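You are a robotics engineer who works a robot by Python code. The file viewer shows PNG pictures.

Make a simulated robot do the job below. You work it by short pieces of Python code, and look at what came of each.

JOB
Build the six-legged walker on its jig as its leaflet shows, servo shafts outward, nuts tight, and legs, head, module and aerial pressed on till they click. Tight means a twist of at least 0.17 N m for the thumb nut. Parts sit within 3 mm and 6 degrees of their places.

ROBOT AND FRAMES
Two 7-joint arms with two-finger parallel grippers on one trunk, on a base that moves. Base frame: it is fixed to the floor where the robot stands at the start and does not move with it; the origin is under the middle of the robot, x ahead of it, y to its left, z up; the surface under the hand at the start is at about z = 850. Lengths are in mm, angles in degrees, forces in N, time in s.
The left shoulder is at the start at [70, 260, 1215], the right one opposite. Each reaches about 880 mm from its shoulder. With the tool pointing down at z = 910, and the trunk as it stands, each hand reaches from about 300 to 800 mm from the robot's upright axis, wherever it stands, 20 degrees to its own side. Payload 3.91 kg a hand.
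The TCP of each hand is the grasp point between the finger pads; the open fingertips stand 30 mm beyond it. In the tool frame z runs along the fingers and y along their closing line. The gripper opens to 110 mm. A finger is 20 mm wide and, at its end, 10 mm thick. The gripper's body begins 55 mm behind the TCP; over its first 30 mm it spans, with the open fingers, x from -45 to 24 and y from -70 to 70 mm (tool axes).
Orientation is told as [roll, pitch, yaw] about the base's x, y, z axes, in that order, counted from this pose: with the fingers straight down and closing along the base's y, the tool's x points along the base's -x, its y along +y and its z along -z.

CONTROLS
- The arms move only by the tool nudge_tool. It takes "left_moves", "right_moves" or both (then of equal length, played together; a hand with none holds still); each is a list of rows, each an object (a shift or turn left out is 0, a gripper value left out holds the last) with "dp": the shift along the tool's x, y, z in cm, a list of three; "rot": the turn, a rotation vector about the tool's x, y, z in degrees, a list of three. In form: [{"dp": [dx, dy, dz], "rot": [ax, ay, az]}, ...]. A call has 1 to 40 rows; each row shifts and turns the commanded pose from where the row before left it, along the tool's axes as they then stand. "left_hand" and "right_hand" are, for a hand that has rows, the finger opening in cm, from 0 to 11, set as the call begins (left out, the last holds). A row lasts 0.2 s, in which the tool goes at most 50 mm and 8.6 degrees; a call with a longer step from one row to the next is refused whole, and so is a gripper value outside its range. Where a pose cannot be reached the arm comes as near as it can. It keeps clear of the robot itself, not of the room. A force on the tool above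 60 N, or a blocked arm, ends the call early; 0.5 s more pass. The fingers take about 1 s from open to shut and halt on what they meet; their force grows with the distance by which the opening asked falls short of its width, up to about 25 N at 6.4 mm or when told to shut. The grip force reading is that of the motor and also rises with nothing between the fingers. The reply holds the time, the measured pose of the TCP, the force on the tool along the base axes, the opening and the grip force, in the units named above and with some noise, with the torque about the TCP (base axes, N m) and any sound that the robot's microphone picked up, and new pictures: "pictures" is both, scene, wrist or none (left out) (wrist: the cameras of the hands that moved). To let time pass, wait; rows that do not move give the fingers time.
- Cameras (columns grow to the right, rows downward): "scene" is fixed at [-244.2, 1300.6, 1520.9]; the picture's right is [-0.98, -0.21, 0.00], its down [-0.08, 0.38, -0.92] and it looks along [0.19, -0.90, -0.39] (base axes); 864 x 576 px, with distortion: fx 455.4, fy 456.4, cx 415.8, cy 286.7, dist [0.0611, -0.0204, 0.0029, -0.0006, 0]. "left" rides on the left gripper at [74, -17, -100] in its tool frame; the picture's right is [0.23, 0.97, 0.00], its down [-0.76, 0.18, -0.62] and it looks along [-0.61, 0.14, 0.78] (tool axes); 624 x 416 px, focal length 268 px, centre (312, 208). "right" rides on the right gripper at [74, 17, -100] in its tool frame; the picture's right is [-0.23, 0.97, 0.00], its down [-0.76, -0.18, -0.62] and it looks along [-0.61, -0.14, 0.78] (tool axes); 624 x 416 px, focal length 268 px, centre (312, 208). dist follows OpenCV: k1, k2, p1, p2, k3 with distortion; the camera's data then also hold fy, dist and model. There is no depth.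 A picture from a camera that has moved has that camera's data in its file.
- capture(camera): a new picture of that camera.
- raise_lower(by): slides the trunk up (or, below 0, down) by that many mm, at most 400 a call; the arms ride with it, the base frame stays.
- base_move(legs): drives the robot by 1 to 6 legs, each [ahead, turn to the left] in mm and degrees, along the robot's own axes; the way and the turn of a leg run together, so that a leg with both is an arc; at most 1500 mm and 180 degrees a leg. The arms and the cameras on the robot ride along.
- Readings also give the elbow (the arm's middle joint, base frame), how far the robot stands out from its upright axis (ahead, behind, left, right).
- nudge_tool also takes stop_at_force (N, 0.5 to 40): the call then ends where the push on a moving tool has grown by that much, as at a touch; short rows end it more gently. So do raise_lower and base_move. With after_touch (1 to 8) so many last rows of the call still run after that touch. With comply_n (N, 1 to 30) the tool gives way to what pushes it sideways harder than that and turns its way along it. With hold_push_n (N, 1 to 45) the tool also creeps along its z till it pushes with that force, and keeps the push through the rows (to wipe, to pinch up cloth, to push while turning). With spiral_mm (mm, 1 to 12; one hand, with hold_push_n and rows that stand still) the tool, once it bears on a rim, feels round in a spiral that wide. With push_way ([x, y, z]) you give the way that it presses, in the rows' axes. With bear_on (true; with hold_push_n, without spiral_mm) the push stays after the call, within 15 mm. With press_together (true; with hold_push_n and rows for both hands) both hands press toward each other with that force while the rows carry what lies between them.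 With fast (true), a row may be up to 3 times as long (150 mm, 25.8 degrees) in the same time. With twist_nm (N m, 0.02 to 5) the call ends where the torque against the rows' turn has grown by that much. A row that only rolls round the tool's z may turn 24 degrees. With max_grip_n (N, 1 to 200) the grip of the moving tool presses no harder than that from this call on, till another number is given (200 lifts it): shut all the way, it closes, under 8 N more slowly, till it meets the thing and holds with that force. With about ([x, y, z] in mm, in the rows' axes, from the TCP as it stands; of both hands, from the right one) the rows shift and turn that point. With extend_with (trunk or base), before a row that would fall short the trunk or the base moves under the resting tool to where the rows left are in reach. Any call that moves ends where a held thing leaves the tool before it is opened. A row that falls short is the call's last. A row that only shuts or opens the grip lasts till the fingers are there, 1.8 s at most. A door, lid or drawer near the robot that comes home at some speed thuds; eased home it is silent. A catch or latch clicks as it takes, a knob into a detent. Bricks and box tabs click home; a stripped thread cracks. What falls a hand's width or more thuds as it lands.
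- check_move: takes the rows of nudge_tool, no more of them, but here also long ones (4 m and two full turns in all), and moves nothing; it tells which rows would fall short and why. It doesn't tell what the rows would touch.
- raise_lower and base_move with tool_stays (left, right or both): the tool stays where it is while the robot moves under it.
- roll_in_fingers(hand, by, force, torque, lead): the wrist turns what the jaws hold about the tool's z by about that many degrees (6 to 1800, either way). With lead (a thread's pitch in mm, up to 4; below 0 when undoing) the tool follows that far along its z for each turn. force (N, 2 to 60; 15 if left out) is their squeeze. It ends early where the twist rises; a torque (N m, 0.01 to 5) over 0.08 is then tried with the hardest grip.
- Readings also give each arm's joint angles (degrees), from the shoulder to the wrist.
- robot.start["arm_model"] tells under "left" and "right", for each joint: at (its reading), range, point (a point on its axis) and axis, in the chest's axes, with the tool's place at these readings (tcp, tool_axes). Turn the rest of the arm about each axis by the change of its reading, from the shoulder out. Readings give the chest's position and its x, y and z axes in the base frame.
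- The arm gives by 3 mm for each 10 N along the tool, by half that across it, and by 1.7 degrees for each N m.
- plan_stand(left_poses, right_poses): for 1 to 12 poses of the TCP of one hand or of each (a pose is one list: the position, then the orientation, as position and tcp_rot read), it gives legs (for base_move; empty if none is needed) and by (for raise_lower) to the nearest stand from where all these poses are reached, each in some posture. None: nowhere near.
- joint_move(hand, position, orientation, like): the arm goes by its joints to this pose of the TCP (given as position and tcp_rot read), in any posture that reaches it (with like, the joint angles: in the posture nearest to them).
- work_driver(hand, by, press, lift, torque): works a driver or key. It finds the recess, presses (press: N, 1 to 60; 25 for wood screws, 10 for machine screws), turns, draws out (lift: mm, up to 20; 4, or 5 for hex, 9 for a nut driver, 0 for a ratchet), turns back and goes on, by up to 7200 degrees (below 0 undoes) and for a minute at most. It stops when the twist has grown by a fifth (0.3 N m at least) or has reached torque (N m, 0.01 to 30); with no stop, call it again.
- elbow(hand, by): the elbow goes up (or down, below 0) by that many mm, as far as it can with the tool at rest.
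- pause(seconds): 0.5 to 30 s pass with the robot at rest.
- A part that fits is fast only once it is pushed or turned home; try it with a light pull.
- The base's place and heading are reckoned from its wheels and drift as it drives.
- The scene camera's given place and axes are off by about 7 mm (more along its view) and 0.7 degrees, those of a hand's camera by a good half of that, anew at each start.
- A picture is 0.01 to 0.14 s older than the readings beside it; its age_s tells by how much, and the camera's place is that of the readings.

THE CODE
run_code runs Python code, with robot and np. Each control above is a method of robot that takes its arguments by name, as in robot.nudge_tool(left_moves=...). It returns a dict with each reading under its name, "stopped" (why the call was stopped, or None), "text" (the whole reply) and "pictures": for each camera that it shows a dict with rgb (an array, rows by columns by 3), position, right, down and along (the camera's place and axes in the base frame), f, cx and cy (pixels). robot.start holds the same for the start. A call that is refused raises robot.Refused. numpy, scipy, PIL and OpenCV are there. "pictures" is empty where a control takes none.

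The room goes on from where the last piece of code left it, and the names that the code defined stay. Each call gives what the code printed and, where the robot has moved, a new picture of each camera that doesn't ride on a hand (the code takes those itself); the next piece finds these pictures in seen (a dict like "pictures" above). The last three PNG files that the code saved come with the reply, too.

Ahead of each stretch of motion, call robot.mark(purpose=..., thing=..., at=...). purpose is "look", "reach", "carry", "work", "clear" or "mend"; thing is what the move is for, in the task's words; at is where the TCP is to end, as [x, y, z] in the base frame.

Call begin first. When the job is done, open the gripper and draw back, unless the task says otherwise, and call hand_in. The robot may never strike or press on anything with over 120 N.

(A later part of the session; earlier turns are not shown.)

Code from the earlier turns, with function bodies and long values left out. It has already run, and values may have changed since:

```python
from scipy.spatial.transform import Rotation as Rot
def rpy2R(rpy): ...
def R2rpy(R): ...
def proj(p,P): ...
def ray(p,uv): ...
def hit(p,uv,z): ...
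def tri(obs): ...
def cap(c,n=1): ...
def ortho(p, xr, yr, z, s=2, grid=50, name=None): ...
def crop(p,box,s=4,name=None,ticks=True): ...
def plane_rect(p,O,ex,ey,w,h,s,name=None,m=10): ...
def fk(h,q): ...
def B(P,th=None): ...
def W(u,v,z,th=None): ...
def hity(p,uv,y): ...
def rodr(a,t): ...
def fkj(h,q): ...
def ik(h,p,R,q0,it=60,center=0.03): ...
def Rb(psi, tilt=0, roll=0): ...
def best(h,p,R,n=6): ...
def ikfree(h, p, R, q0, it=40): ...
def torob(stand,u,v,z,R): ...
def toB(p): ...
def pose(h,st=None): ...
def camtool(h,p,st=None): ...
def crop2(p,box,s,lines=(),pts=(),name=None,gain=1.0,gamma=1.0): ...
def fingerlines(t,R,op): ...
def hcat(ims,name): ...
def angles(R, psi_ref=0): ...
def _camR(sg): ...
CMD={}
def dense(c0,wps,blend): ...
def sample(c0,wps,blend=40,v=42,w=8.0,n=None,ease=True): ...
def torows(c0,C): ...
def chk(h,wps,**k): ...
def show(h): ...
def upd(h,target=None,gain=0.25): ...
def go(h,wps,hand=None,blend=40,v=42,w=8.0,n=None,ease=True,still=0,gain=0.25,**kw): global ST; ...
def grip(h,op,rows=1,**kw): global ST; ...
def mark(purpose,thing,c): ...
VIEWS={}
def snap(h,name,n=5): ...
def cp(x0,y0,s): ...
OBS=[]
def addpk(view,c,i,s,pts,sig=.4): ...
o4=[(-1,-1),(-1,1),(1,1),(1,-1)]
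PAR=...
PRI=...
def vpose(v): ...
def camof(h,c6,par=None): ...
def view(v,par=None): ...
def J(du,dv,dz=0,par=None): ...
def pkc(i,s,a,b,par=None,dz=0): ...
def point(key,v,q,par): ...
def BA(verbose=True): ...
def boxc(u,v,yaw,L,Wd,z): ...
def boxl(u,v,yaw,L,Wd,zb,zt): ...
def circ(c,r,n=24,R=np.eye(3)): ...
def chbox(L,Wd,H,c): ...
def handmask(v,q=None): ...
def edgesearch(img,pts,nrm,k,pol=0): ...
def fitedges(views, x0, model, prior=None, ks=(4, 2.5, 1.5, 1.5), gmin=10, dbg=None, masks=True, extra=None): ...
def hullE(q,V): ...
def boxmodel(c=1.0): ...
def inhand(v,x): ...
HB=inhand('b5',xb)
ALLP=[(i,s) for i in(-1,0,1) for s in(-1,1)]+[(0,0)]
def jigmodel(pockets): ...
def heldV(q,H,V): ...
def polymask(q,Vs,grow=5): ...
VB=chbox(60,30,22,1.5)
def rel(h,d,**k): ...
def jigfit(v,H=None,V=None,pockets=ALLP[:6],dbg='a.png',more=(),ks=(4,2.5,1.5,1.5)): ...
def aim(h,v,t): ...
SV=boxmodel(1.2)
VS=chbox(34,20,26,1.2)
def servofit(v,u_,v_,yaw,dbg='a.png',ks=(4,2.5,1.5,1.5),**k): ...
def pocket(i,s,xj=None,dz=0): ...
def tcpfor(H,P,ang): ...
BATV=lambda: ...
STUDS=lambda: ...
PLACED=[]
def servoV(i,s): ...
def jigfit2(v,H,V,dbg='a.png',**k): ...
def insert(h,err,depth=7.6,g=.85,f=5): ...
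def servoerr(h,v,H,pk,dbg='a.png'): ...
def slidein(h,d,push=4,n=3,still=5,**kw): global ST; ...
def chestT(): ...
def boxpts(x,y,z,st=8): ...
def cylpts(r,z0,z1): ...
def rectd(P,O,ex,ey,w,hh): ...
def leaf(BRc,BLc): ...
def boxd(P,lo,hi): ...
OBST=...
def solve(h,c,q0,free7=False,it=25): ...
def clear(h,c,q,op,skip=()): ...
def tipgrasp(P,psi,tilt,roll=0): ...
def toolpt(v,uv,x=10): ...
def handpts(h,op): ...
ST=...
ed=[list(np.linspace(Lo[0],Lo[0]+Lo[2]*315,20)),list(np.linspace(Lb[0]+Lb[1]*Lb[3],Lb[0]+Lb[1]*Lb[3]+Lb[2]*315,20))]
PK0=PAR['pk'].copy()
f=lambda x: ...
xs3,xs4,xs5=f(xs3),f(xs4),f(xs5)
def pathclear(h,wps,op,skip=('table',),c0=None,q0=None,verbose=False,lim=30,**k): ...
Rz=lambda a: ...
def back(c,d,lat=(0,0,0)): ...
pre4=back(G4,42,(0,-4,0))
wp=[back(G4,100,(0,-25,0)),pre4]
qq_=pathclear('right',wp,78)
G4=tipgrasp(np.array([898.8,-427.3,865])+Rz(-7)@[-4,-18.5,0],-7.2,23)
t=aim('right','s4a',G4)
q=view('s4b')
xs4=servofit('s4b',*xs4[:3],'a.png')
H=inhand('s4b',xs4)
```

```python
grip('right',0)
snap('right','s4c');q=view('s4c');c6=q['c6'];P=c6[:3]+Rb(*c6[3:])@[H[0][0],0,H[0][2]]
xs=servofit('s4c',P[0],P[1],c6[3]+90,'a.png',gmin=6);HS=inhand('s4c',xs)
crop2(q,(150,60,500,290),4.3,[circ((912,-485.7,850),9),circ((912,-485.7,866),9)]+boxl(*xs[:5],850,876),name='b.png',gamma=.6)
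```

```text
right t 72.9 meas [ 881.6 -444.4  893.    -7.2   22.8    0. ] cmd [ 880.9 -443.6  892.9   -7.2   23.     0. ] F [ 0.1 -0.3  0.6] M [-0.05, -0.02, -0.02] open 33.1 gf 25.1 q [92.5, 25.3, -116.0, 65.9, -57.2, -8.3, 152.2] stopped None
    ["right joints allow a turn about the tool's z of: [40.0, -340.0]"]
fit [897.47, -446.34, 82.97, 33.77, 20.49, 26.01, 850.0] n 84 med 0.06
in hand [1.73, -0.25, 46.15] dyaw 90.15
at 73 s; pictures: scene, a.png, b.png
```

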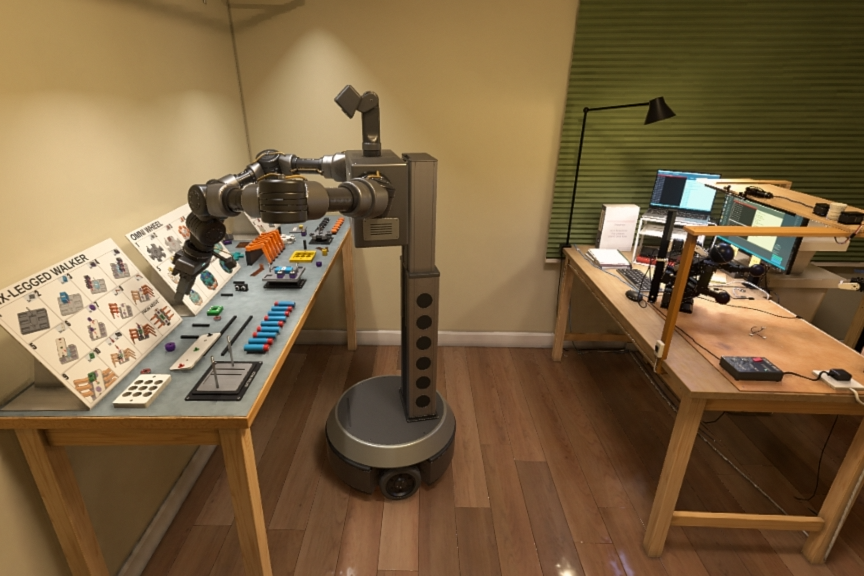

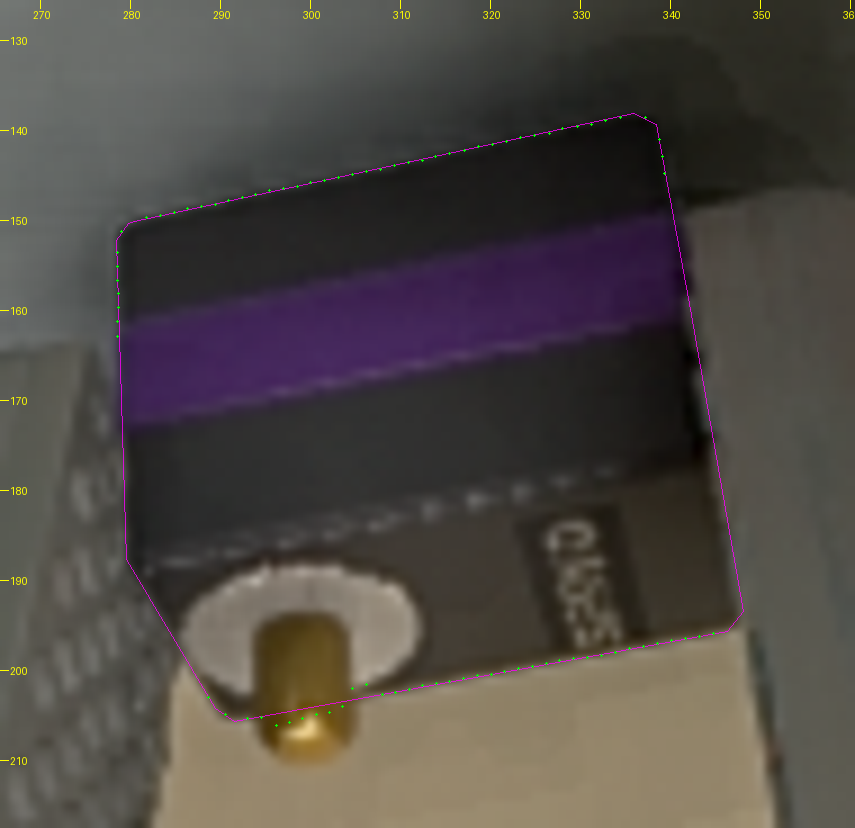

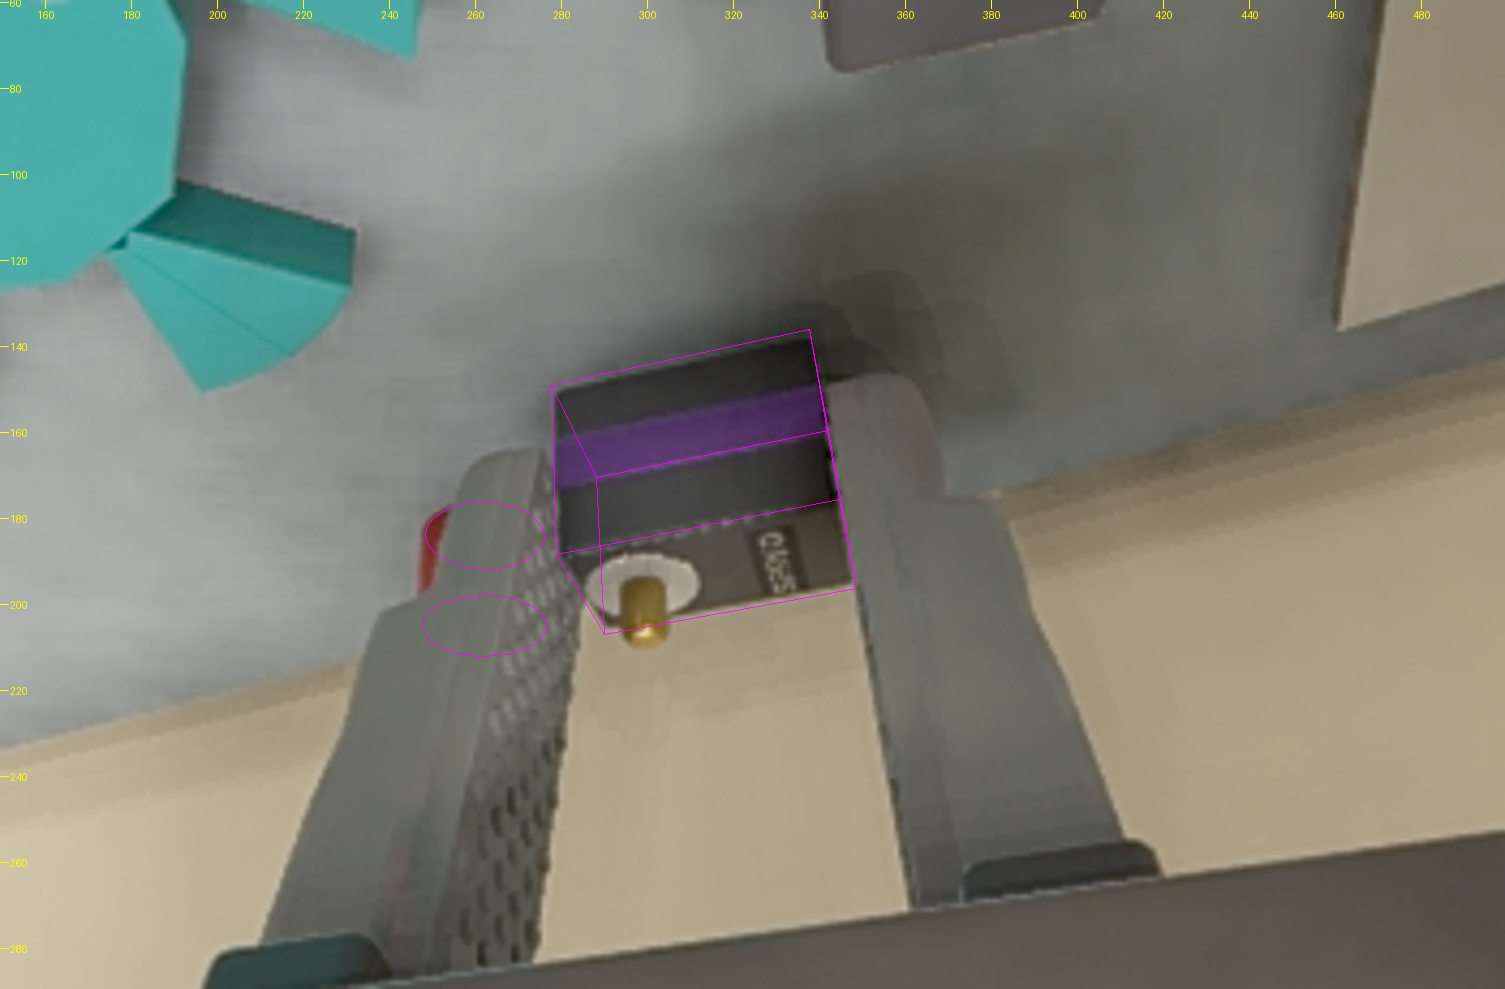

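```python
def holdpose(H,P,yaw_obj):
    # tool pose that puts the held thing upright at P with the given yaw
    R=Rz(yaw_obj)@H[1].T;a=angles(R,PSI_REF);return np.r_[np.array(P)-R@H[0],a]
PSI_REF=180
T=holdpose(HS,pocket(1,1,dz=3),270.28);print(T)
a=T.copy();a[2]+=40
c=CMD['right']
wp=[c+[-2,-1,14,0,0,0],back(c,110,(0,-25,10)),(720,-450,1060,25,18),(570,-270,1030,160,20),a,T]
pathclear('right',wp,34,blend=[8,40,60,60,25],verbose=True)
r=chk('right',wp,blend=[8,40,60,60,25])
```

```text
[ 563.4 -182.6  942.9  180.1   22.9    0.1]
0 [ 879. -445.  907.   -7.   23.    0.] [ 87.  28. -98.  65. -67. -17. 145.] 0
3 [ 863. -452.  945.   -7.   23.    0.] [ 88.  31. -91.  72. -75. -21. 147.] 0
6 [ 846. -459.  982.   -7.   23.    0.] [ 96.  34. -98.  80. -76. -15. 154.] 0
9 [ 818. -460. 1012.   -1.   22.    0.] [ 103.   37. -104.   90.  -75.  -10.  156.] 0
12 [ 781. -457. 1031.    8.   21.    0.] [ 108.   40. -107.  100.  -73.   -6.  153.] 0
15 [ 743. -449. 1047.   21.   19.    0.] [ 112.   42. -108.  108.  -71.   -1.  147.] 0
18 [ 709. -430. 1054.   39.   18.    0.] [ 113.   44. -107.  114.  -69.    2.  134.] 0
21 [ 685. -408. 1053.   57.   18.    0.] [ 112.   44. -105.  116.  -67.    6.  120.] 0
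24 [ 665. -384. 1049.   74.   19.    0.] [ 111.   42. -104.  116.  -65.   10.  105.] 0
27 [ 645. -360. 1045.   92.   19.    0.] [ 109.   39. -103.  116.  -63.   14.   90.] 0
30 [ 625. -336. 1041.  110.   19.    0.] [ 109.   35. -103.  114.  -63.   19.   75.] 0
33 [ 605. -312. 1037.  128.   20.    0.] [ 109.   30. -104.  112.  -62.   24.   60.] 0
36 [ 586. -285. 1031.  146.   20.    0.] [ 109.   23. -106.  108.  -62.   28.   46.] 0
39 [ 571. -250. 1018.  163.   21.    0.] [ 108.   14. -108.  103.  -62.   33.   31.] 0
42 [ 566. -213.  999.  173.   22.    0.] [ 107.    6. -111.   95.  -62.   36.   21.] 0
45 [ 563. -184.  971.  180.   23.    0.] [ 104.   -1. -113.   87.  -63.   38.   12.] 0
n 48 err 0.0 margin 8 qend [ 100.   -2. -114.   85.  -63.   35.   10.] {'omni': (14.3, 'body', 0), 'aer': (15.0, 'fing', 0)}
30 every row is in reach
at 73 s; pictures: scene
```

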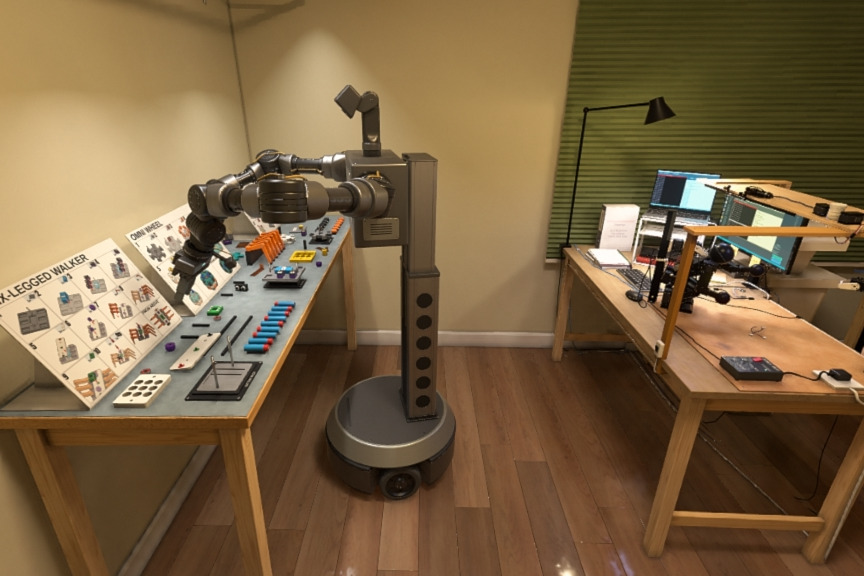

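```python
T=holdpose(HS,pocket(1,1,dz=5),270.28);wp[-1]=T
mark('carry','servo',T-[0,0,12,0,0,0])
go('right',wp,blend=[8,40,60,60,25],still=2)
e=servoerr('right','s4d',HS,(1,1),'a.png');q=view('s4d')
crop2(q,(150,20,500,270),4.3,[[pkc(i,s,a,b) for a,b in o4+o4[:1]] for i,s in ALLP]+[[heldV(q,HS,np.array(L))[k] for k in range(len(L))] for L in boxl(0,0,0,34,20,0,26)],name='b.png',gamma=.6)
```

```text
right t 79.4 meas [ 562.8 -182.5  943.   180.2   22.7    0.2] cmd [ 563.2 -182.6  944.4  180.1   22.8    0.1] F [ 0.5  0.4 -0.1] M [-0.01, -0.03, -0.02] open 33.1 gf 25.5 q [102.6, -1.9, -117.3, 86.4, -57.7, 36.5, 13.0] stopped None
    ["right joints allow a turn about the tool's z of: [170.0, -200.0]"]
fit [503.12, -221.44, 897.79, 0.28] n 304 med 0.11
err [-1.9, -0.98, 2.6] yaw -0.1
at 79 s; pictures: scene, a.png, b.png
```

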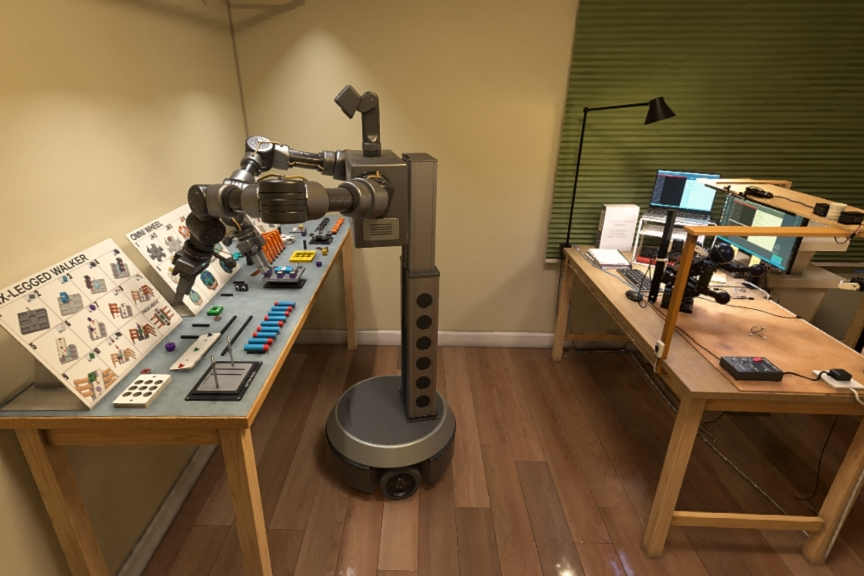

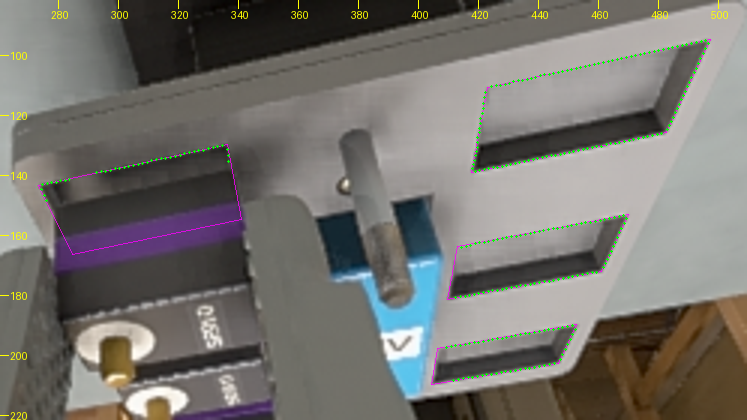

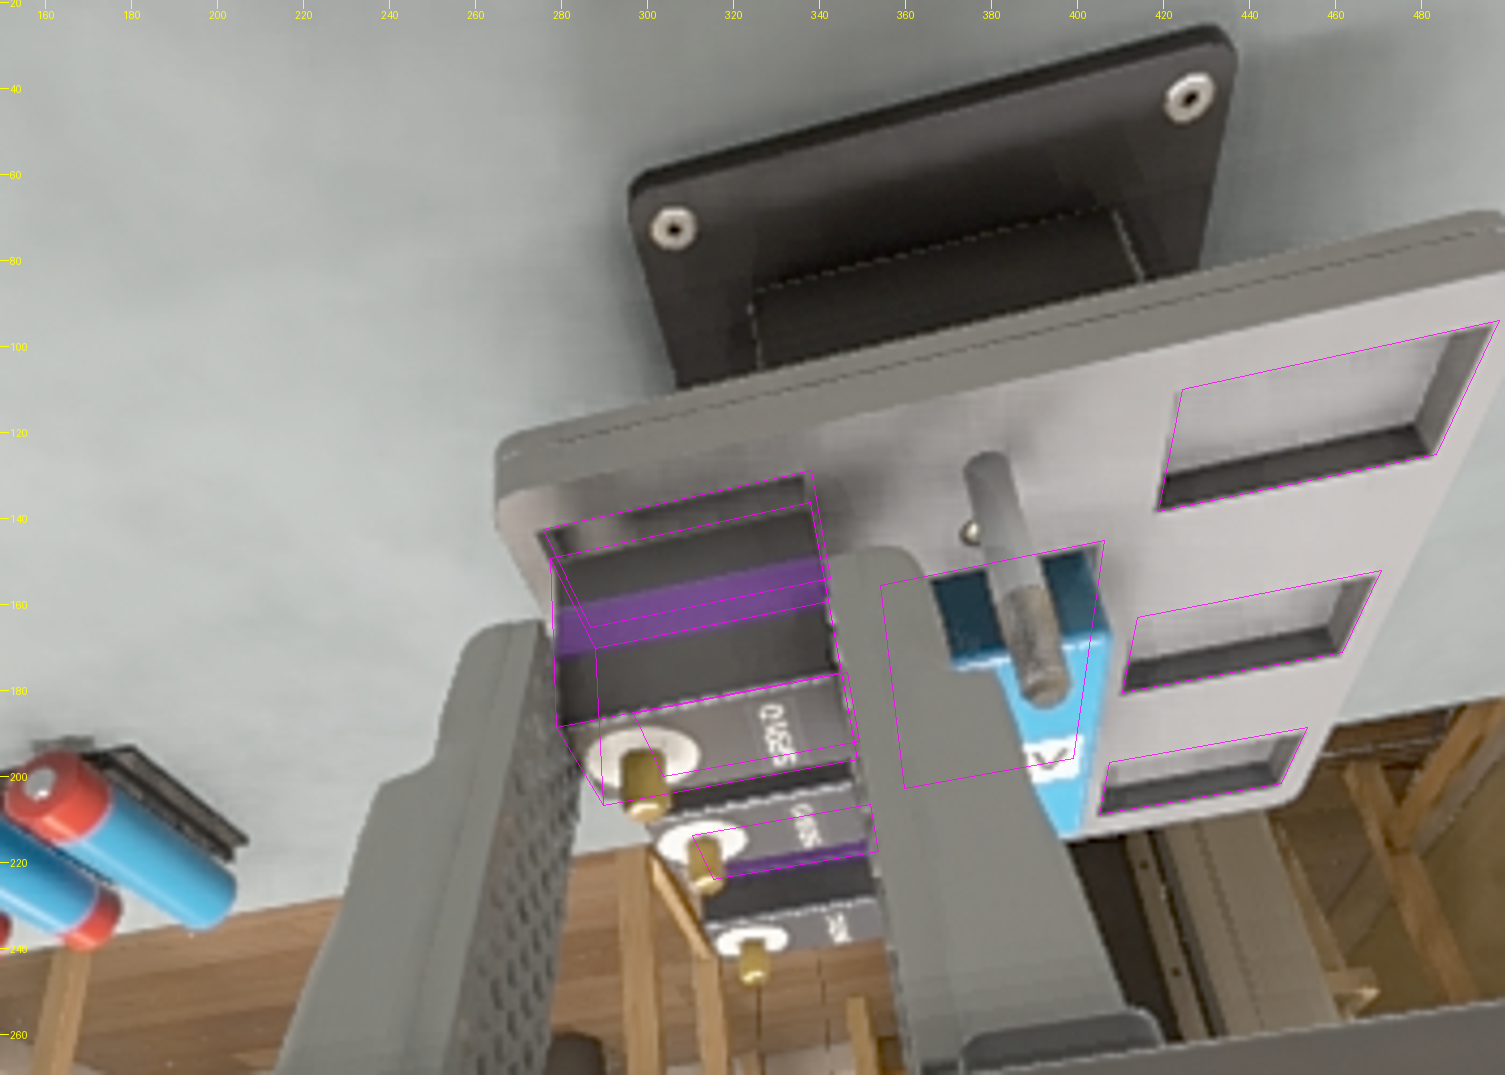

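```python
insert('right',[-1.6,-1.0,3.0],g=.9)
e=servoerr('right','s4e',HS,(1,1),'a.png');q=view('s4e')
crop2(q,(250,100,400,230),8,name='b.png',gamma=.6)
```

```text
right t 81.2 meas [ 565.  -183.   940.1  180.2   22.7    0.2] cmd [ 565.  -183.   940.1  180.2   22.7    0.2] F [ 0.4 -0.9  1.4] M [0.0, 0.01, 0.02] open 33.1 gf 24.9 q [102.2, -2.3, -117.6, 85.5, -57.7, 36.5, 12.5] stopped stopped in row 7 (right hand): the force on the tool changed by as much as was asked; the commanded pose now lies on the row's line, as far along as the tool got
    ["right joints allow a turn about the tool's z of: [170.0, -200.0]", "stopped in row 7 (right hand): the force on the tool changed by as much as was asked; the commanded pose now lies on the row's line, as far along as the tool got"]
fit [503.1, -222.65, 898.31, 0.35] n 266 med 0.13
err [0.43, 0.02, -1.07] yaw -0.15
at 81 s; pictures: scene, a.png, b.png
```

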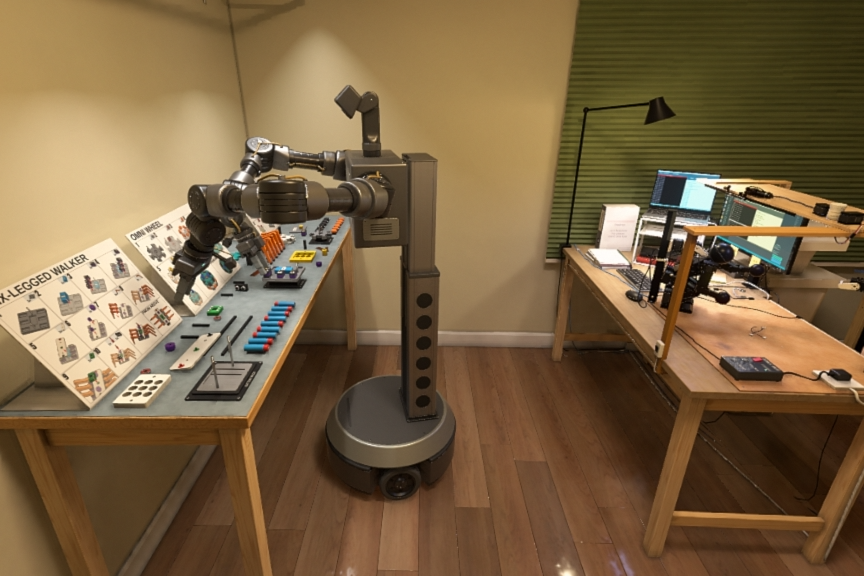

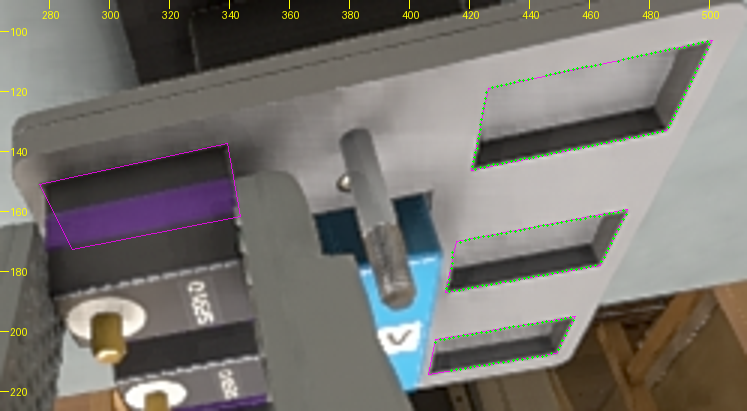

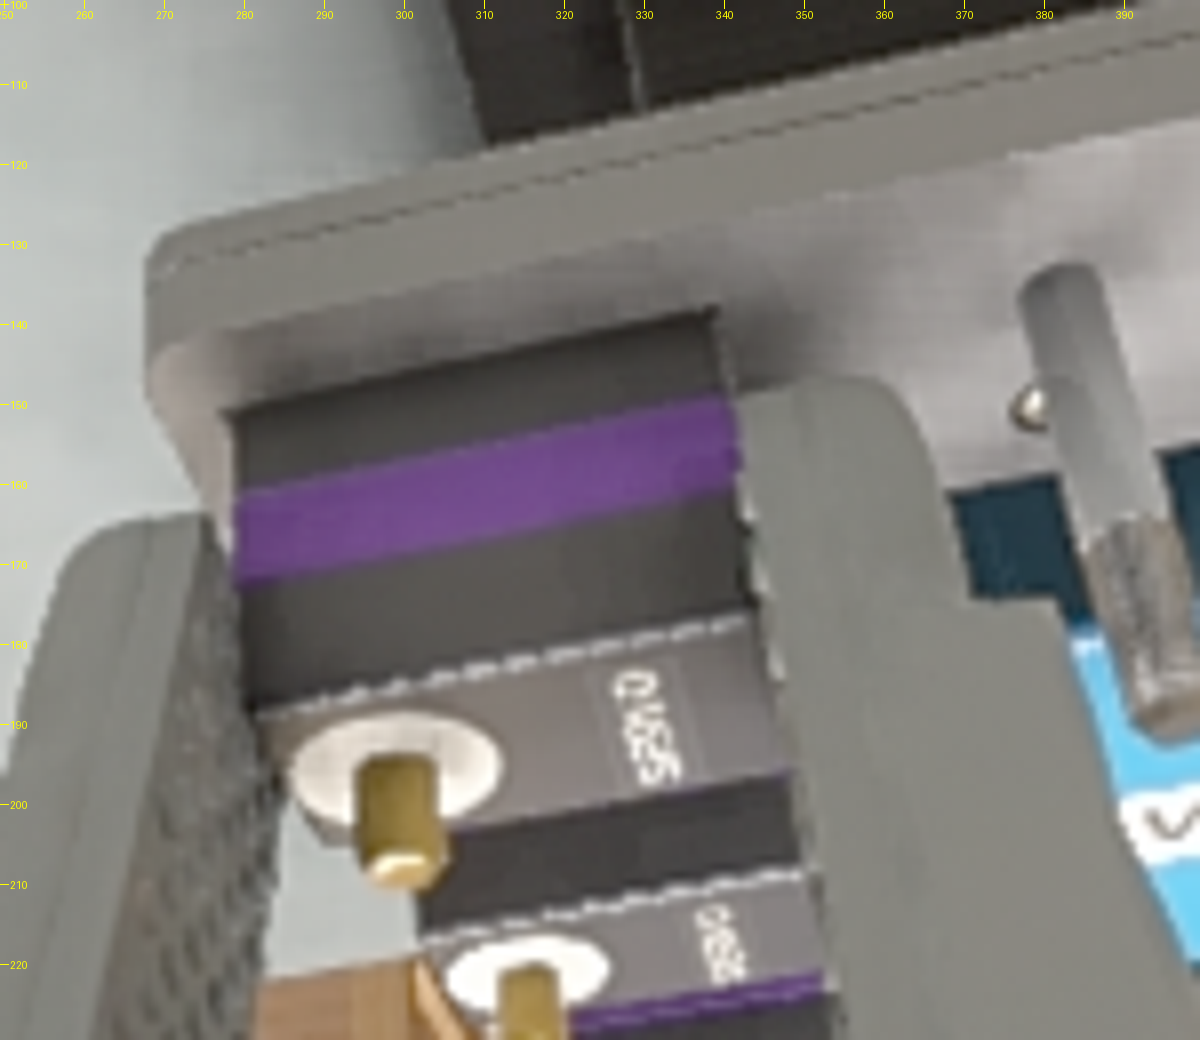

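```python
slidein('right',[-1.9,0],push=4,n=3,still=6)
e=servoerr('right','s4f',HS,(1,1),'a.png');q=view('s4f')
crop2(q,(250,100,400,230),8,name='b.png',gamma=.6)
```

```text
right t 83.4 meas [ 562.7 -181.3  932.4  180.2   22.9    0.2] cmd [ 562.7 -181.3  932.4  180.2   22.9    0.2] F [ 0.4 -0.8  0.1] M [0.01, -0.01, 0.0] open 33.1 gf 25.3 q [101.4, -2.4, -117.8, 85.5, -57.5, 35.8, 12.5] stopped None
    ["right joints allow a turn about the tool's z of: [170.0, -200.0]"]
fit [503.06, -222.08, 897.49, 0.49] n 272 med 0.11
err [-1.6, 0.15, -8.22] yaw -0.25
at 83 s; pictures: scene, a.png, b.png
```

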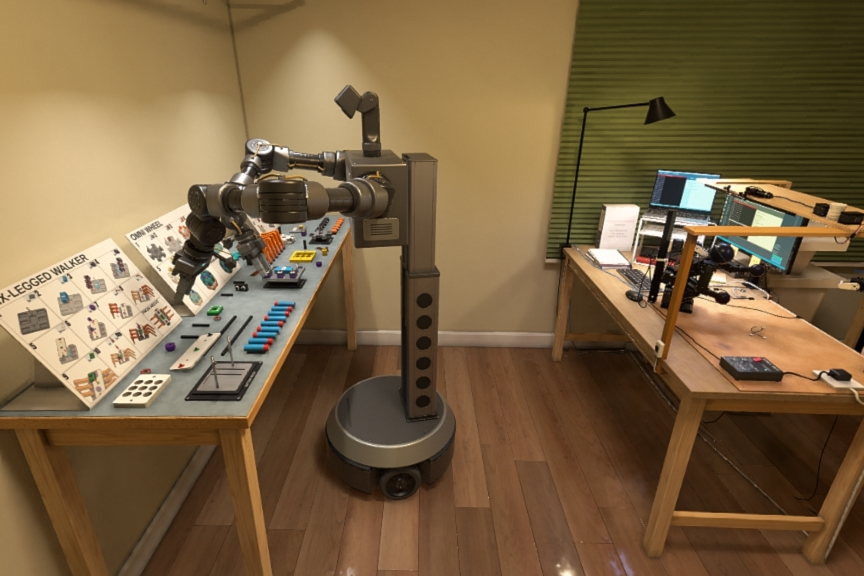

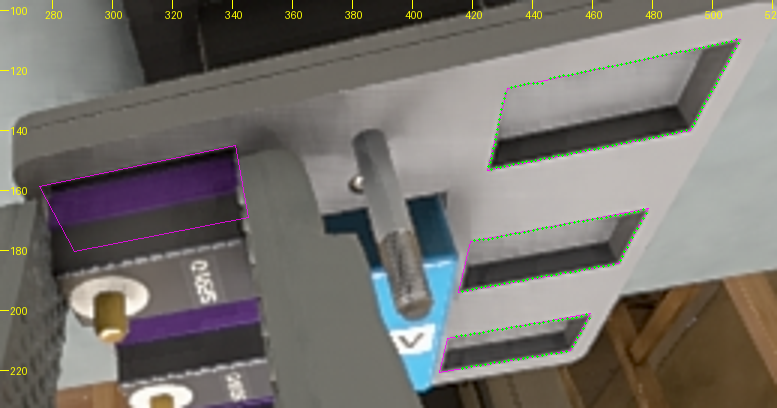

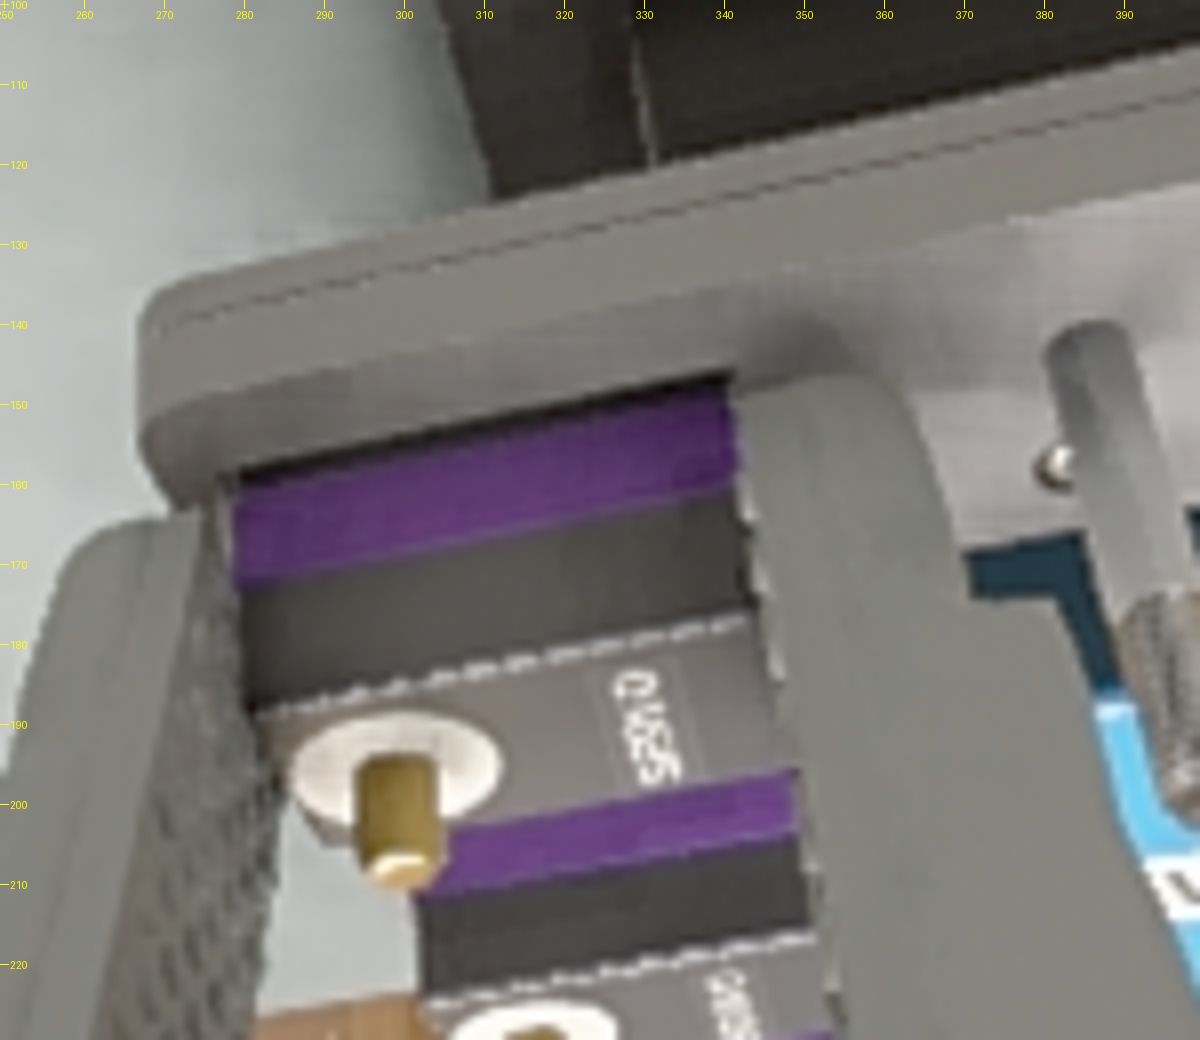

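```python
def addjig(v,H,V,pockets):
    xj=jigfit(v,H,V,pockets,None,[BATV()]*(not v.startswith('b'))+STUDS());q=view(v);par={'jig':xj,'pk':PAR['pk']}
    for i,s in pockets:
        for a,b in o4: 
            uv=proj(q,pkc(i,s,a,b,par))
            if 0<uv[0]<624 and 0<uv[1]<260: OBS.append((v,('pk',i,s,a,b),tuple(uv),.5))
for v in['s4d','s4e','s4f']:addjig(v,HS,VS,[(1,-1),(0,-1),(-1,-1)])
for v in['b6','b7','b9','b10','b11']:addjig(v,HB,VB,[(1,-1),(0,-1),(1,1),(0,1)])
for v in['s1d','s1e']:addjig(v,None,None,[(1,1),(0,1)])
PRI['pk']=(PK0.copy(),np.ones(6)*.03)
for k,v,uv in[((-1,1),'s4a',cp(150,20,3.2)(273,487)),((-1,-1),'s4a',cp(150,20,3.2)(316,577)),((1,1),'s4a',cp(150,20,3.2)(762,382))]:OBS.append((v,('fg',)+k,uv,.5))
for k,uv in dict(s4=cp(0,0,1)(337.6,150.3)).items():OBS.append(('s4a',('pt',k),(337.2,149.8),.4))
OBS.append(('s4a',('pt','h2'),cp(150,20,3.2)(174,47),.6));OBS.append(('s4a',('pt','aertop'),cp(150,20,3.2)(409,608),.6))
BA(False)
for k in['camleft','camright','fg','jig','pk','p_aertop']:print(k,np.round(PAR[k],2).tolist())
PLACED.append((1,1))
G3=tipgrasp(np.array([823.1,-404.7,865])+Rz(80.8)@[3,0,0],80.8,21);pre3=back(G3,42)
c=CMD['right']
wp=[back(c,60,(0,0,8)),(640,-340,1045,140,20),(790,-480,1040,81,21),pre3]
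qq_=pathclear('right',wp,44,blend=[25,60,50]);pathclear('right',[G3],44,c0=pre3,q0=qq_)
r=chk('right',wp+[G3],blend=[25,60,50,5])
```

```text
fit [503.1, -221.46, 897.81, 0.35] n 263 med 0.12
fit [503.1, -222.65, 898.31, 0.35] n 266 med 0.13
fit [503.06, -222.08, 897.49, 0.49] n 272 med 0.11
fit [502.42, -222.79, 897.19, 0.25] n 425 med 0.12
fit [501.76, -222.87, 896.15, 0.32] n 462 med 0.14
fit [502.17, -222.61, 896.69, 0.32] n 448 med 0.1
fit [502.26, -223.04, 896.94, 0.29] n 453 med 0.14
fit [502.68, -223.17, 896.44, 0.34] n 475 med 0.12
fit [502.32, -222.72, 896.52, 0.4] n 251 med 0.09
fit [502.8, -222.32, 895.79, 0.3] n 254 med 0.1
rms 0.35 []
camleft [-3.61, -0.73, -1.2, 0.09, 0.12, 0.03]
camright [-1.49, -0.73, 5.48, 0.04, 0.02, -0.23]
fg [28.98, 9.77, 1.03]
jig [502.6, -222.68, 897.27, 0.38]
pk [17.61, 10.6, 40.0, 45.0, 30.6, 15.6]
p_aertop [910.0, -485.39, 900.04]
n 39 err 0.0 margin 18 qend [  92.   36. -102.   71.  -62.   16.   60.] {}
n 4 err 0.0 margin 22 qend [ 86.  33. -99.  66. -61.  13.  57.] {'omni': (13.8, 'box', 3)}
20 every row is in reach
at 83 s; pictures: scene
```

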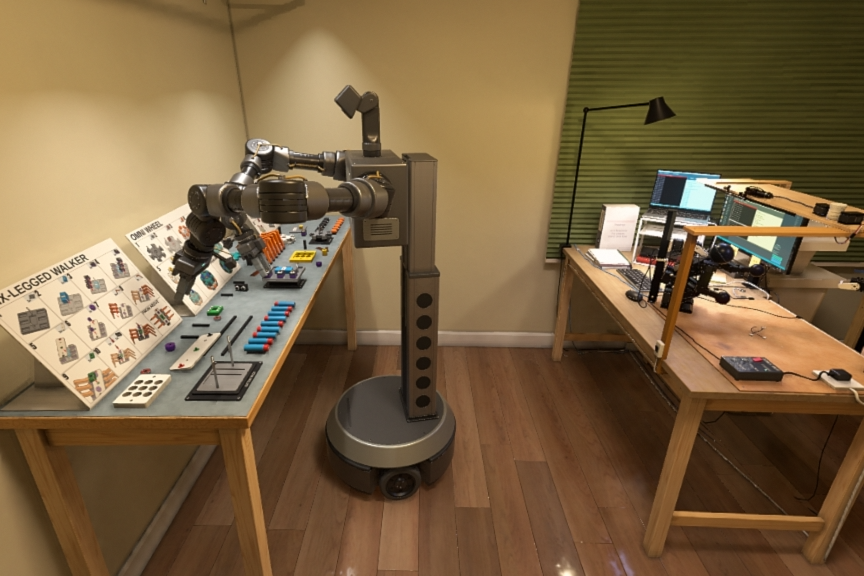

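```python
mark('clear','servo',back(CMD['right'],60))
grip('right',40)
mark('reach','servo',G3)
go('right',wp,blend=[25,60,50],still=1)
snap('right','s3a');xs3=servofit('s3a',*xs3[:3],'a.png');q=view('s3a')
print(clear('right',q['c6'],ST['right_joint angles'],44))
crop2(q,(100,20,560,290),3.2,ed,name='b.png',gamma=.7)
```

```text
right t 83.9 meas [ 561.3 -181.2  931.5  180.2   22.9    0.1] cmd [ 562.7 -181.3  932.4  180.2   22.9    0.2] F [ 0.8  0.7 -1. ] M [0.0, 0.01, 0.05] open 39.8 gf 0.0 q [101.3, -2.5, -117.8, 85.6, -57.5, 35.6, 12.6] stopped None
    ["right joints allow a turn about the tool's z of: [170.0, -200.0]"]
right t 88.3 meas [ 819.5 -428.2  933.1   81.1   21.1   -0. ] cmd [ 819.5 -427.5  932.4   80.9   21.    -0. ] F [ 0.   0.2 -0.4] M [0.01, 0.01, 0.0] open 39.8 gf 0.1 q [95.9, 35.3, -112.5, 72.2, -54.1, 20.6, 63.7] stopped None
    ["right joints allow a turn about the tool's z of: [120.0, -250.0]"]
fit [822.59, -403.32, -9.13, 33.69, 22.03, 26.0, 850.0] n 115 med 0.12
{'wall': (61.0, 'body'), 'omni': (33.8, 'box'), 'batl': (170.2, 'cam'), 'walkl': (476.8, 'box'), 'rack': (54.9, 'body'), 'aer': (72.6, 'fing'), 'table': (51.1, 'fing')}
at 88 s; pictures: scene, a.png, b.png
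```

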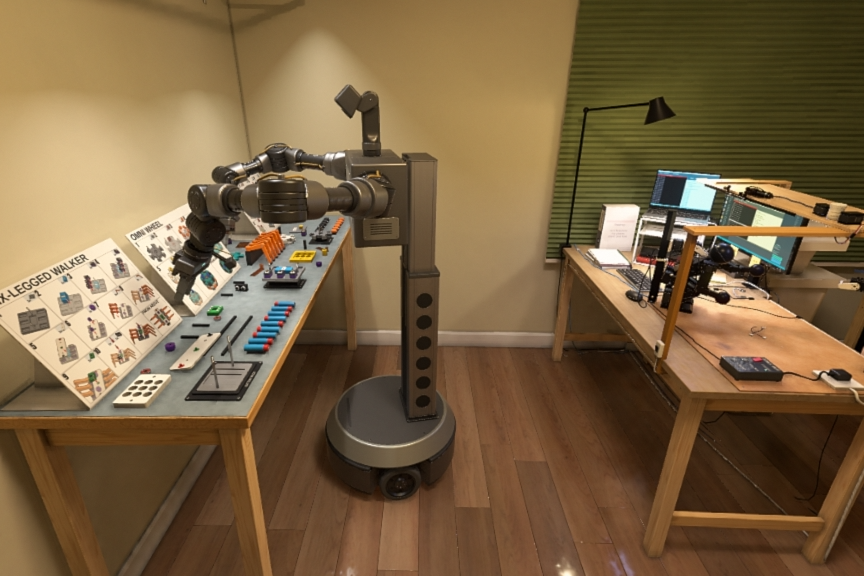

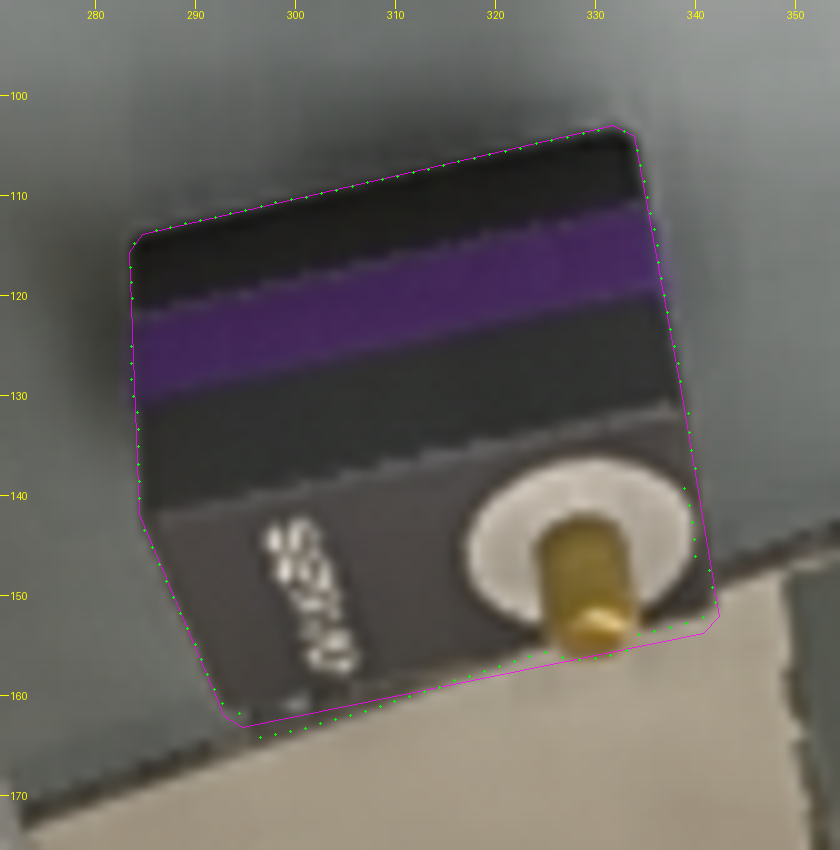

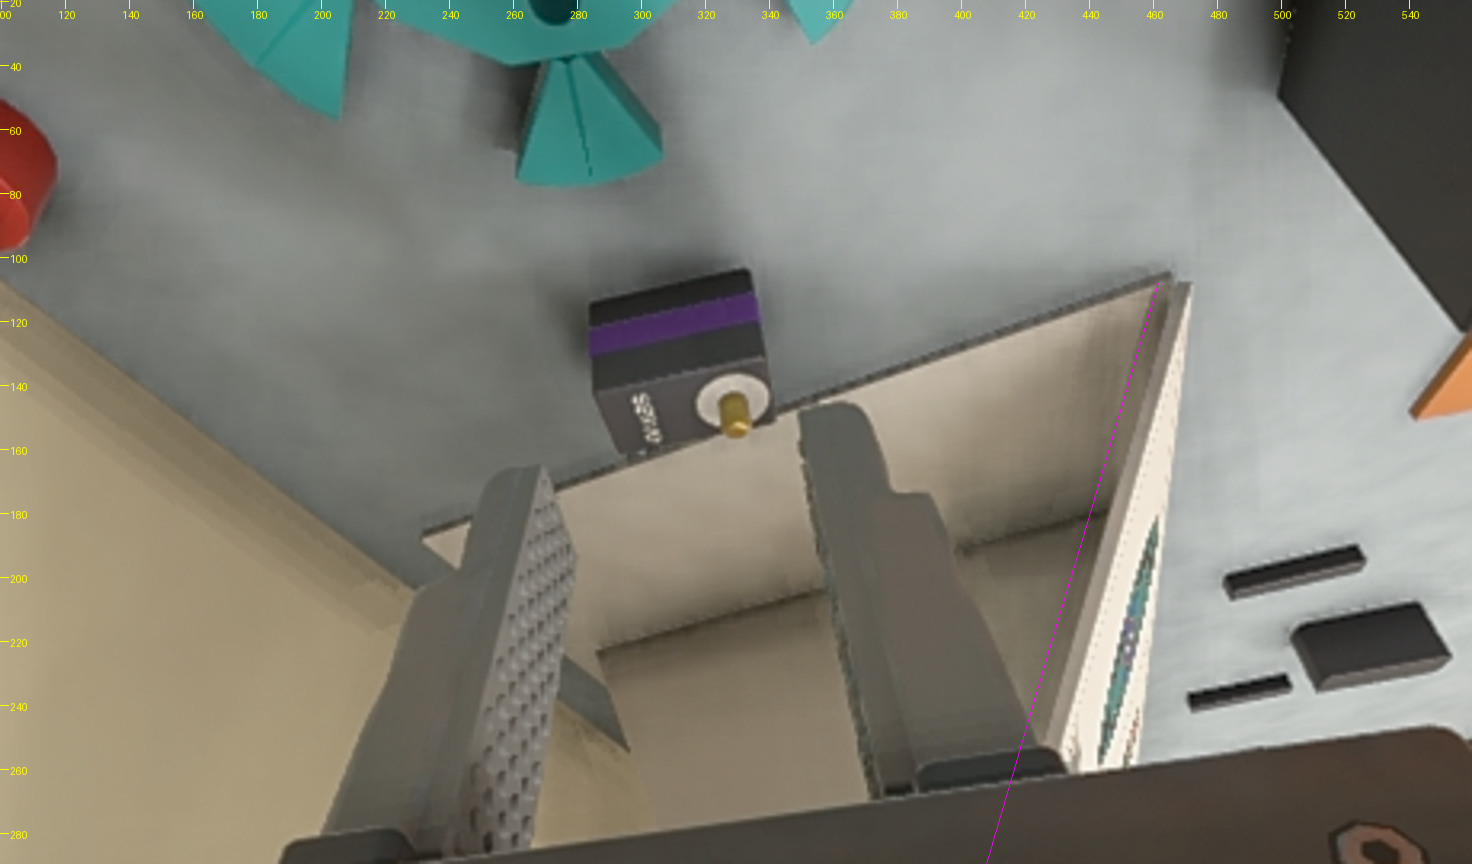

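```python
def servofit(v,u_,v_,yaw,dbg='a.png',ks=(4,2.5,1.5,1.5),zb=None,**k):
    zb=zb or (850.6 if VIEWS[v]['h']=='right' else 850)
    return fitedges([v],[u_,v_,yaw,33.8,20.0,26,zb],SV,[10,10,10,.05,.05,.03,.01],dbg=dbg,ks=ks,**k)
G3=tipgrasp(np.array([822.5,-404.3,865])+Rz(80.8)@[3,0,0],80.8,21)
t=aim('right','s3a',G3)
go('right',[back(t,22),t],blend=10,v=20,stop_at_force=4,hand=45)
snap('right','s3b');xs3=servofit('s3b',822.5,-404.3,-9.2,'a.png',ks=(2.5,1.5,1.5),gmin=6);H=inhand('s3b',xs3)
if not ST['stopped'] and abs(H[0][1])<3:
    grip('right',0)
    snap('right','s3c');q=view('s3c');c6=q['c6'];P=c6[:3]+Rb(*c6[3:])@[H[0][0],0,H[0][2]]
    xs=servofit('s3c',P[0],P[1],c6[3]-90,'b.png',gmin=6,ks=(2.5,1.5,1.5));HS=inhand('s3c',xs)
```

```text
right t 90.3 meas [ 820.8 -412.3  892.7   80.7   21.1   -0.1] cmd [ 821.  -411.8  892.7   80.7   21.    -0. ] F [ 0.1 -1.1 -0.8] M [0.0, 0.0, -0.05] open 45.0 gf 0.0 q [91.2, 32.7, -112.0, 69.2, -51.3, 18.5, 63.8] stopped None
    ["right joints allow a turn about the tool's z of: [120.0, -250.0]"]
fit [822.38, -406.19, -9.17, 33.41, 19.98, 25.89, 850.6] n 146 med 0.12
in hand [9.37, -0.57, 41.3] dyaw -89.85
right t 91.3 meas [ 820.5 -412.1  892.7   80.7   21.1    0. ] cmd [ 821.  -411.8  892.7   80.7   21.    -0. ] F [-0.2 -0.3  0.4] M [0.02, 0.01, 0.05] open 33.1 gf 25.0 q [91.2, 32.7, -111.9, 69.3, -51.3, 18.5, 63.8] stopped None
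    ["right joints allow a turn about the tool's z of: [120.0, -250.0]"]
fit [821.64, -406.15, -9.26, 33.79, 19.79, 25.99, 850.6] n 96 med 0.09
in hand [9.51, -0.03, 41.25] dyaw -89.95
at 91 s; pictures: scene, a.png, b.png
```

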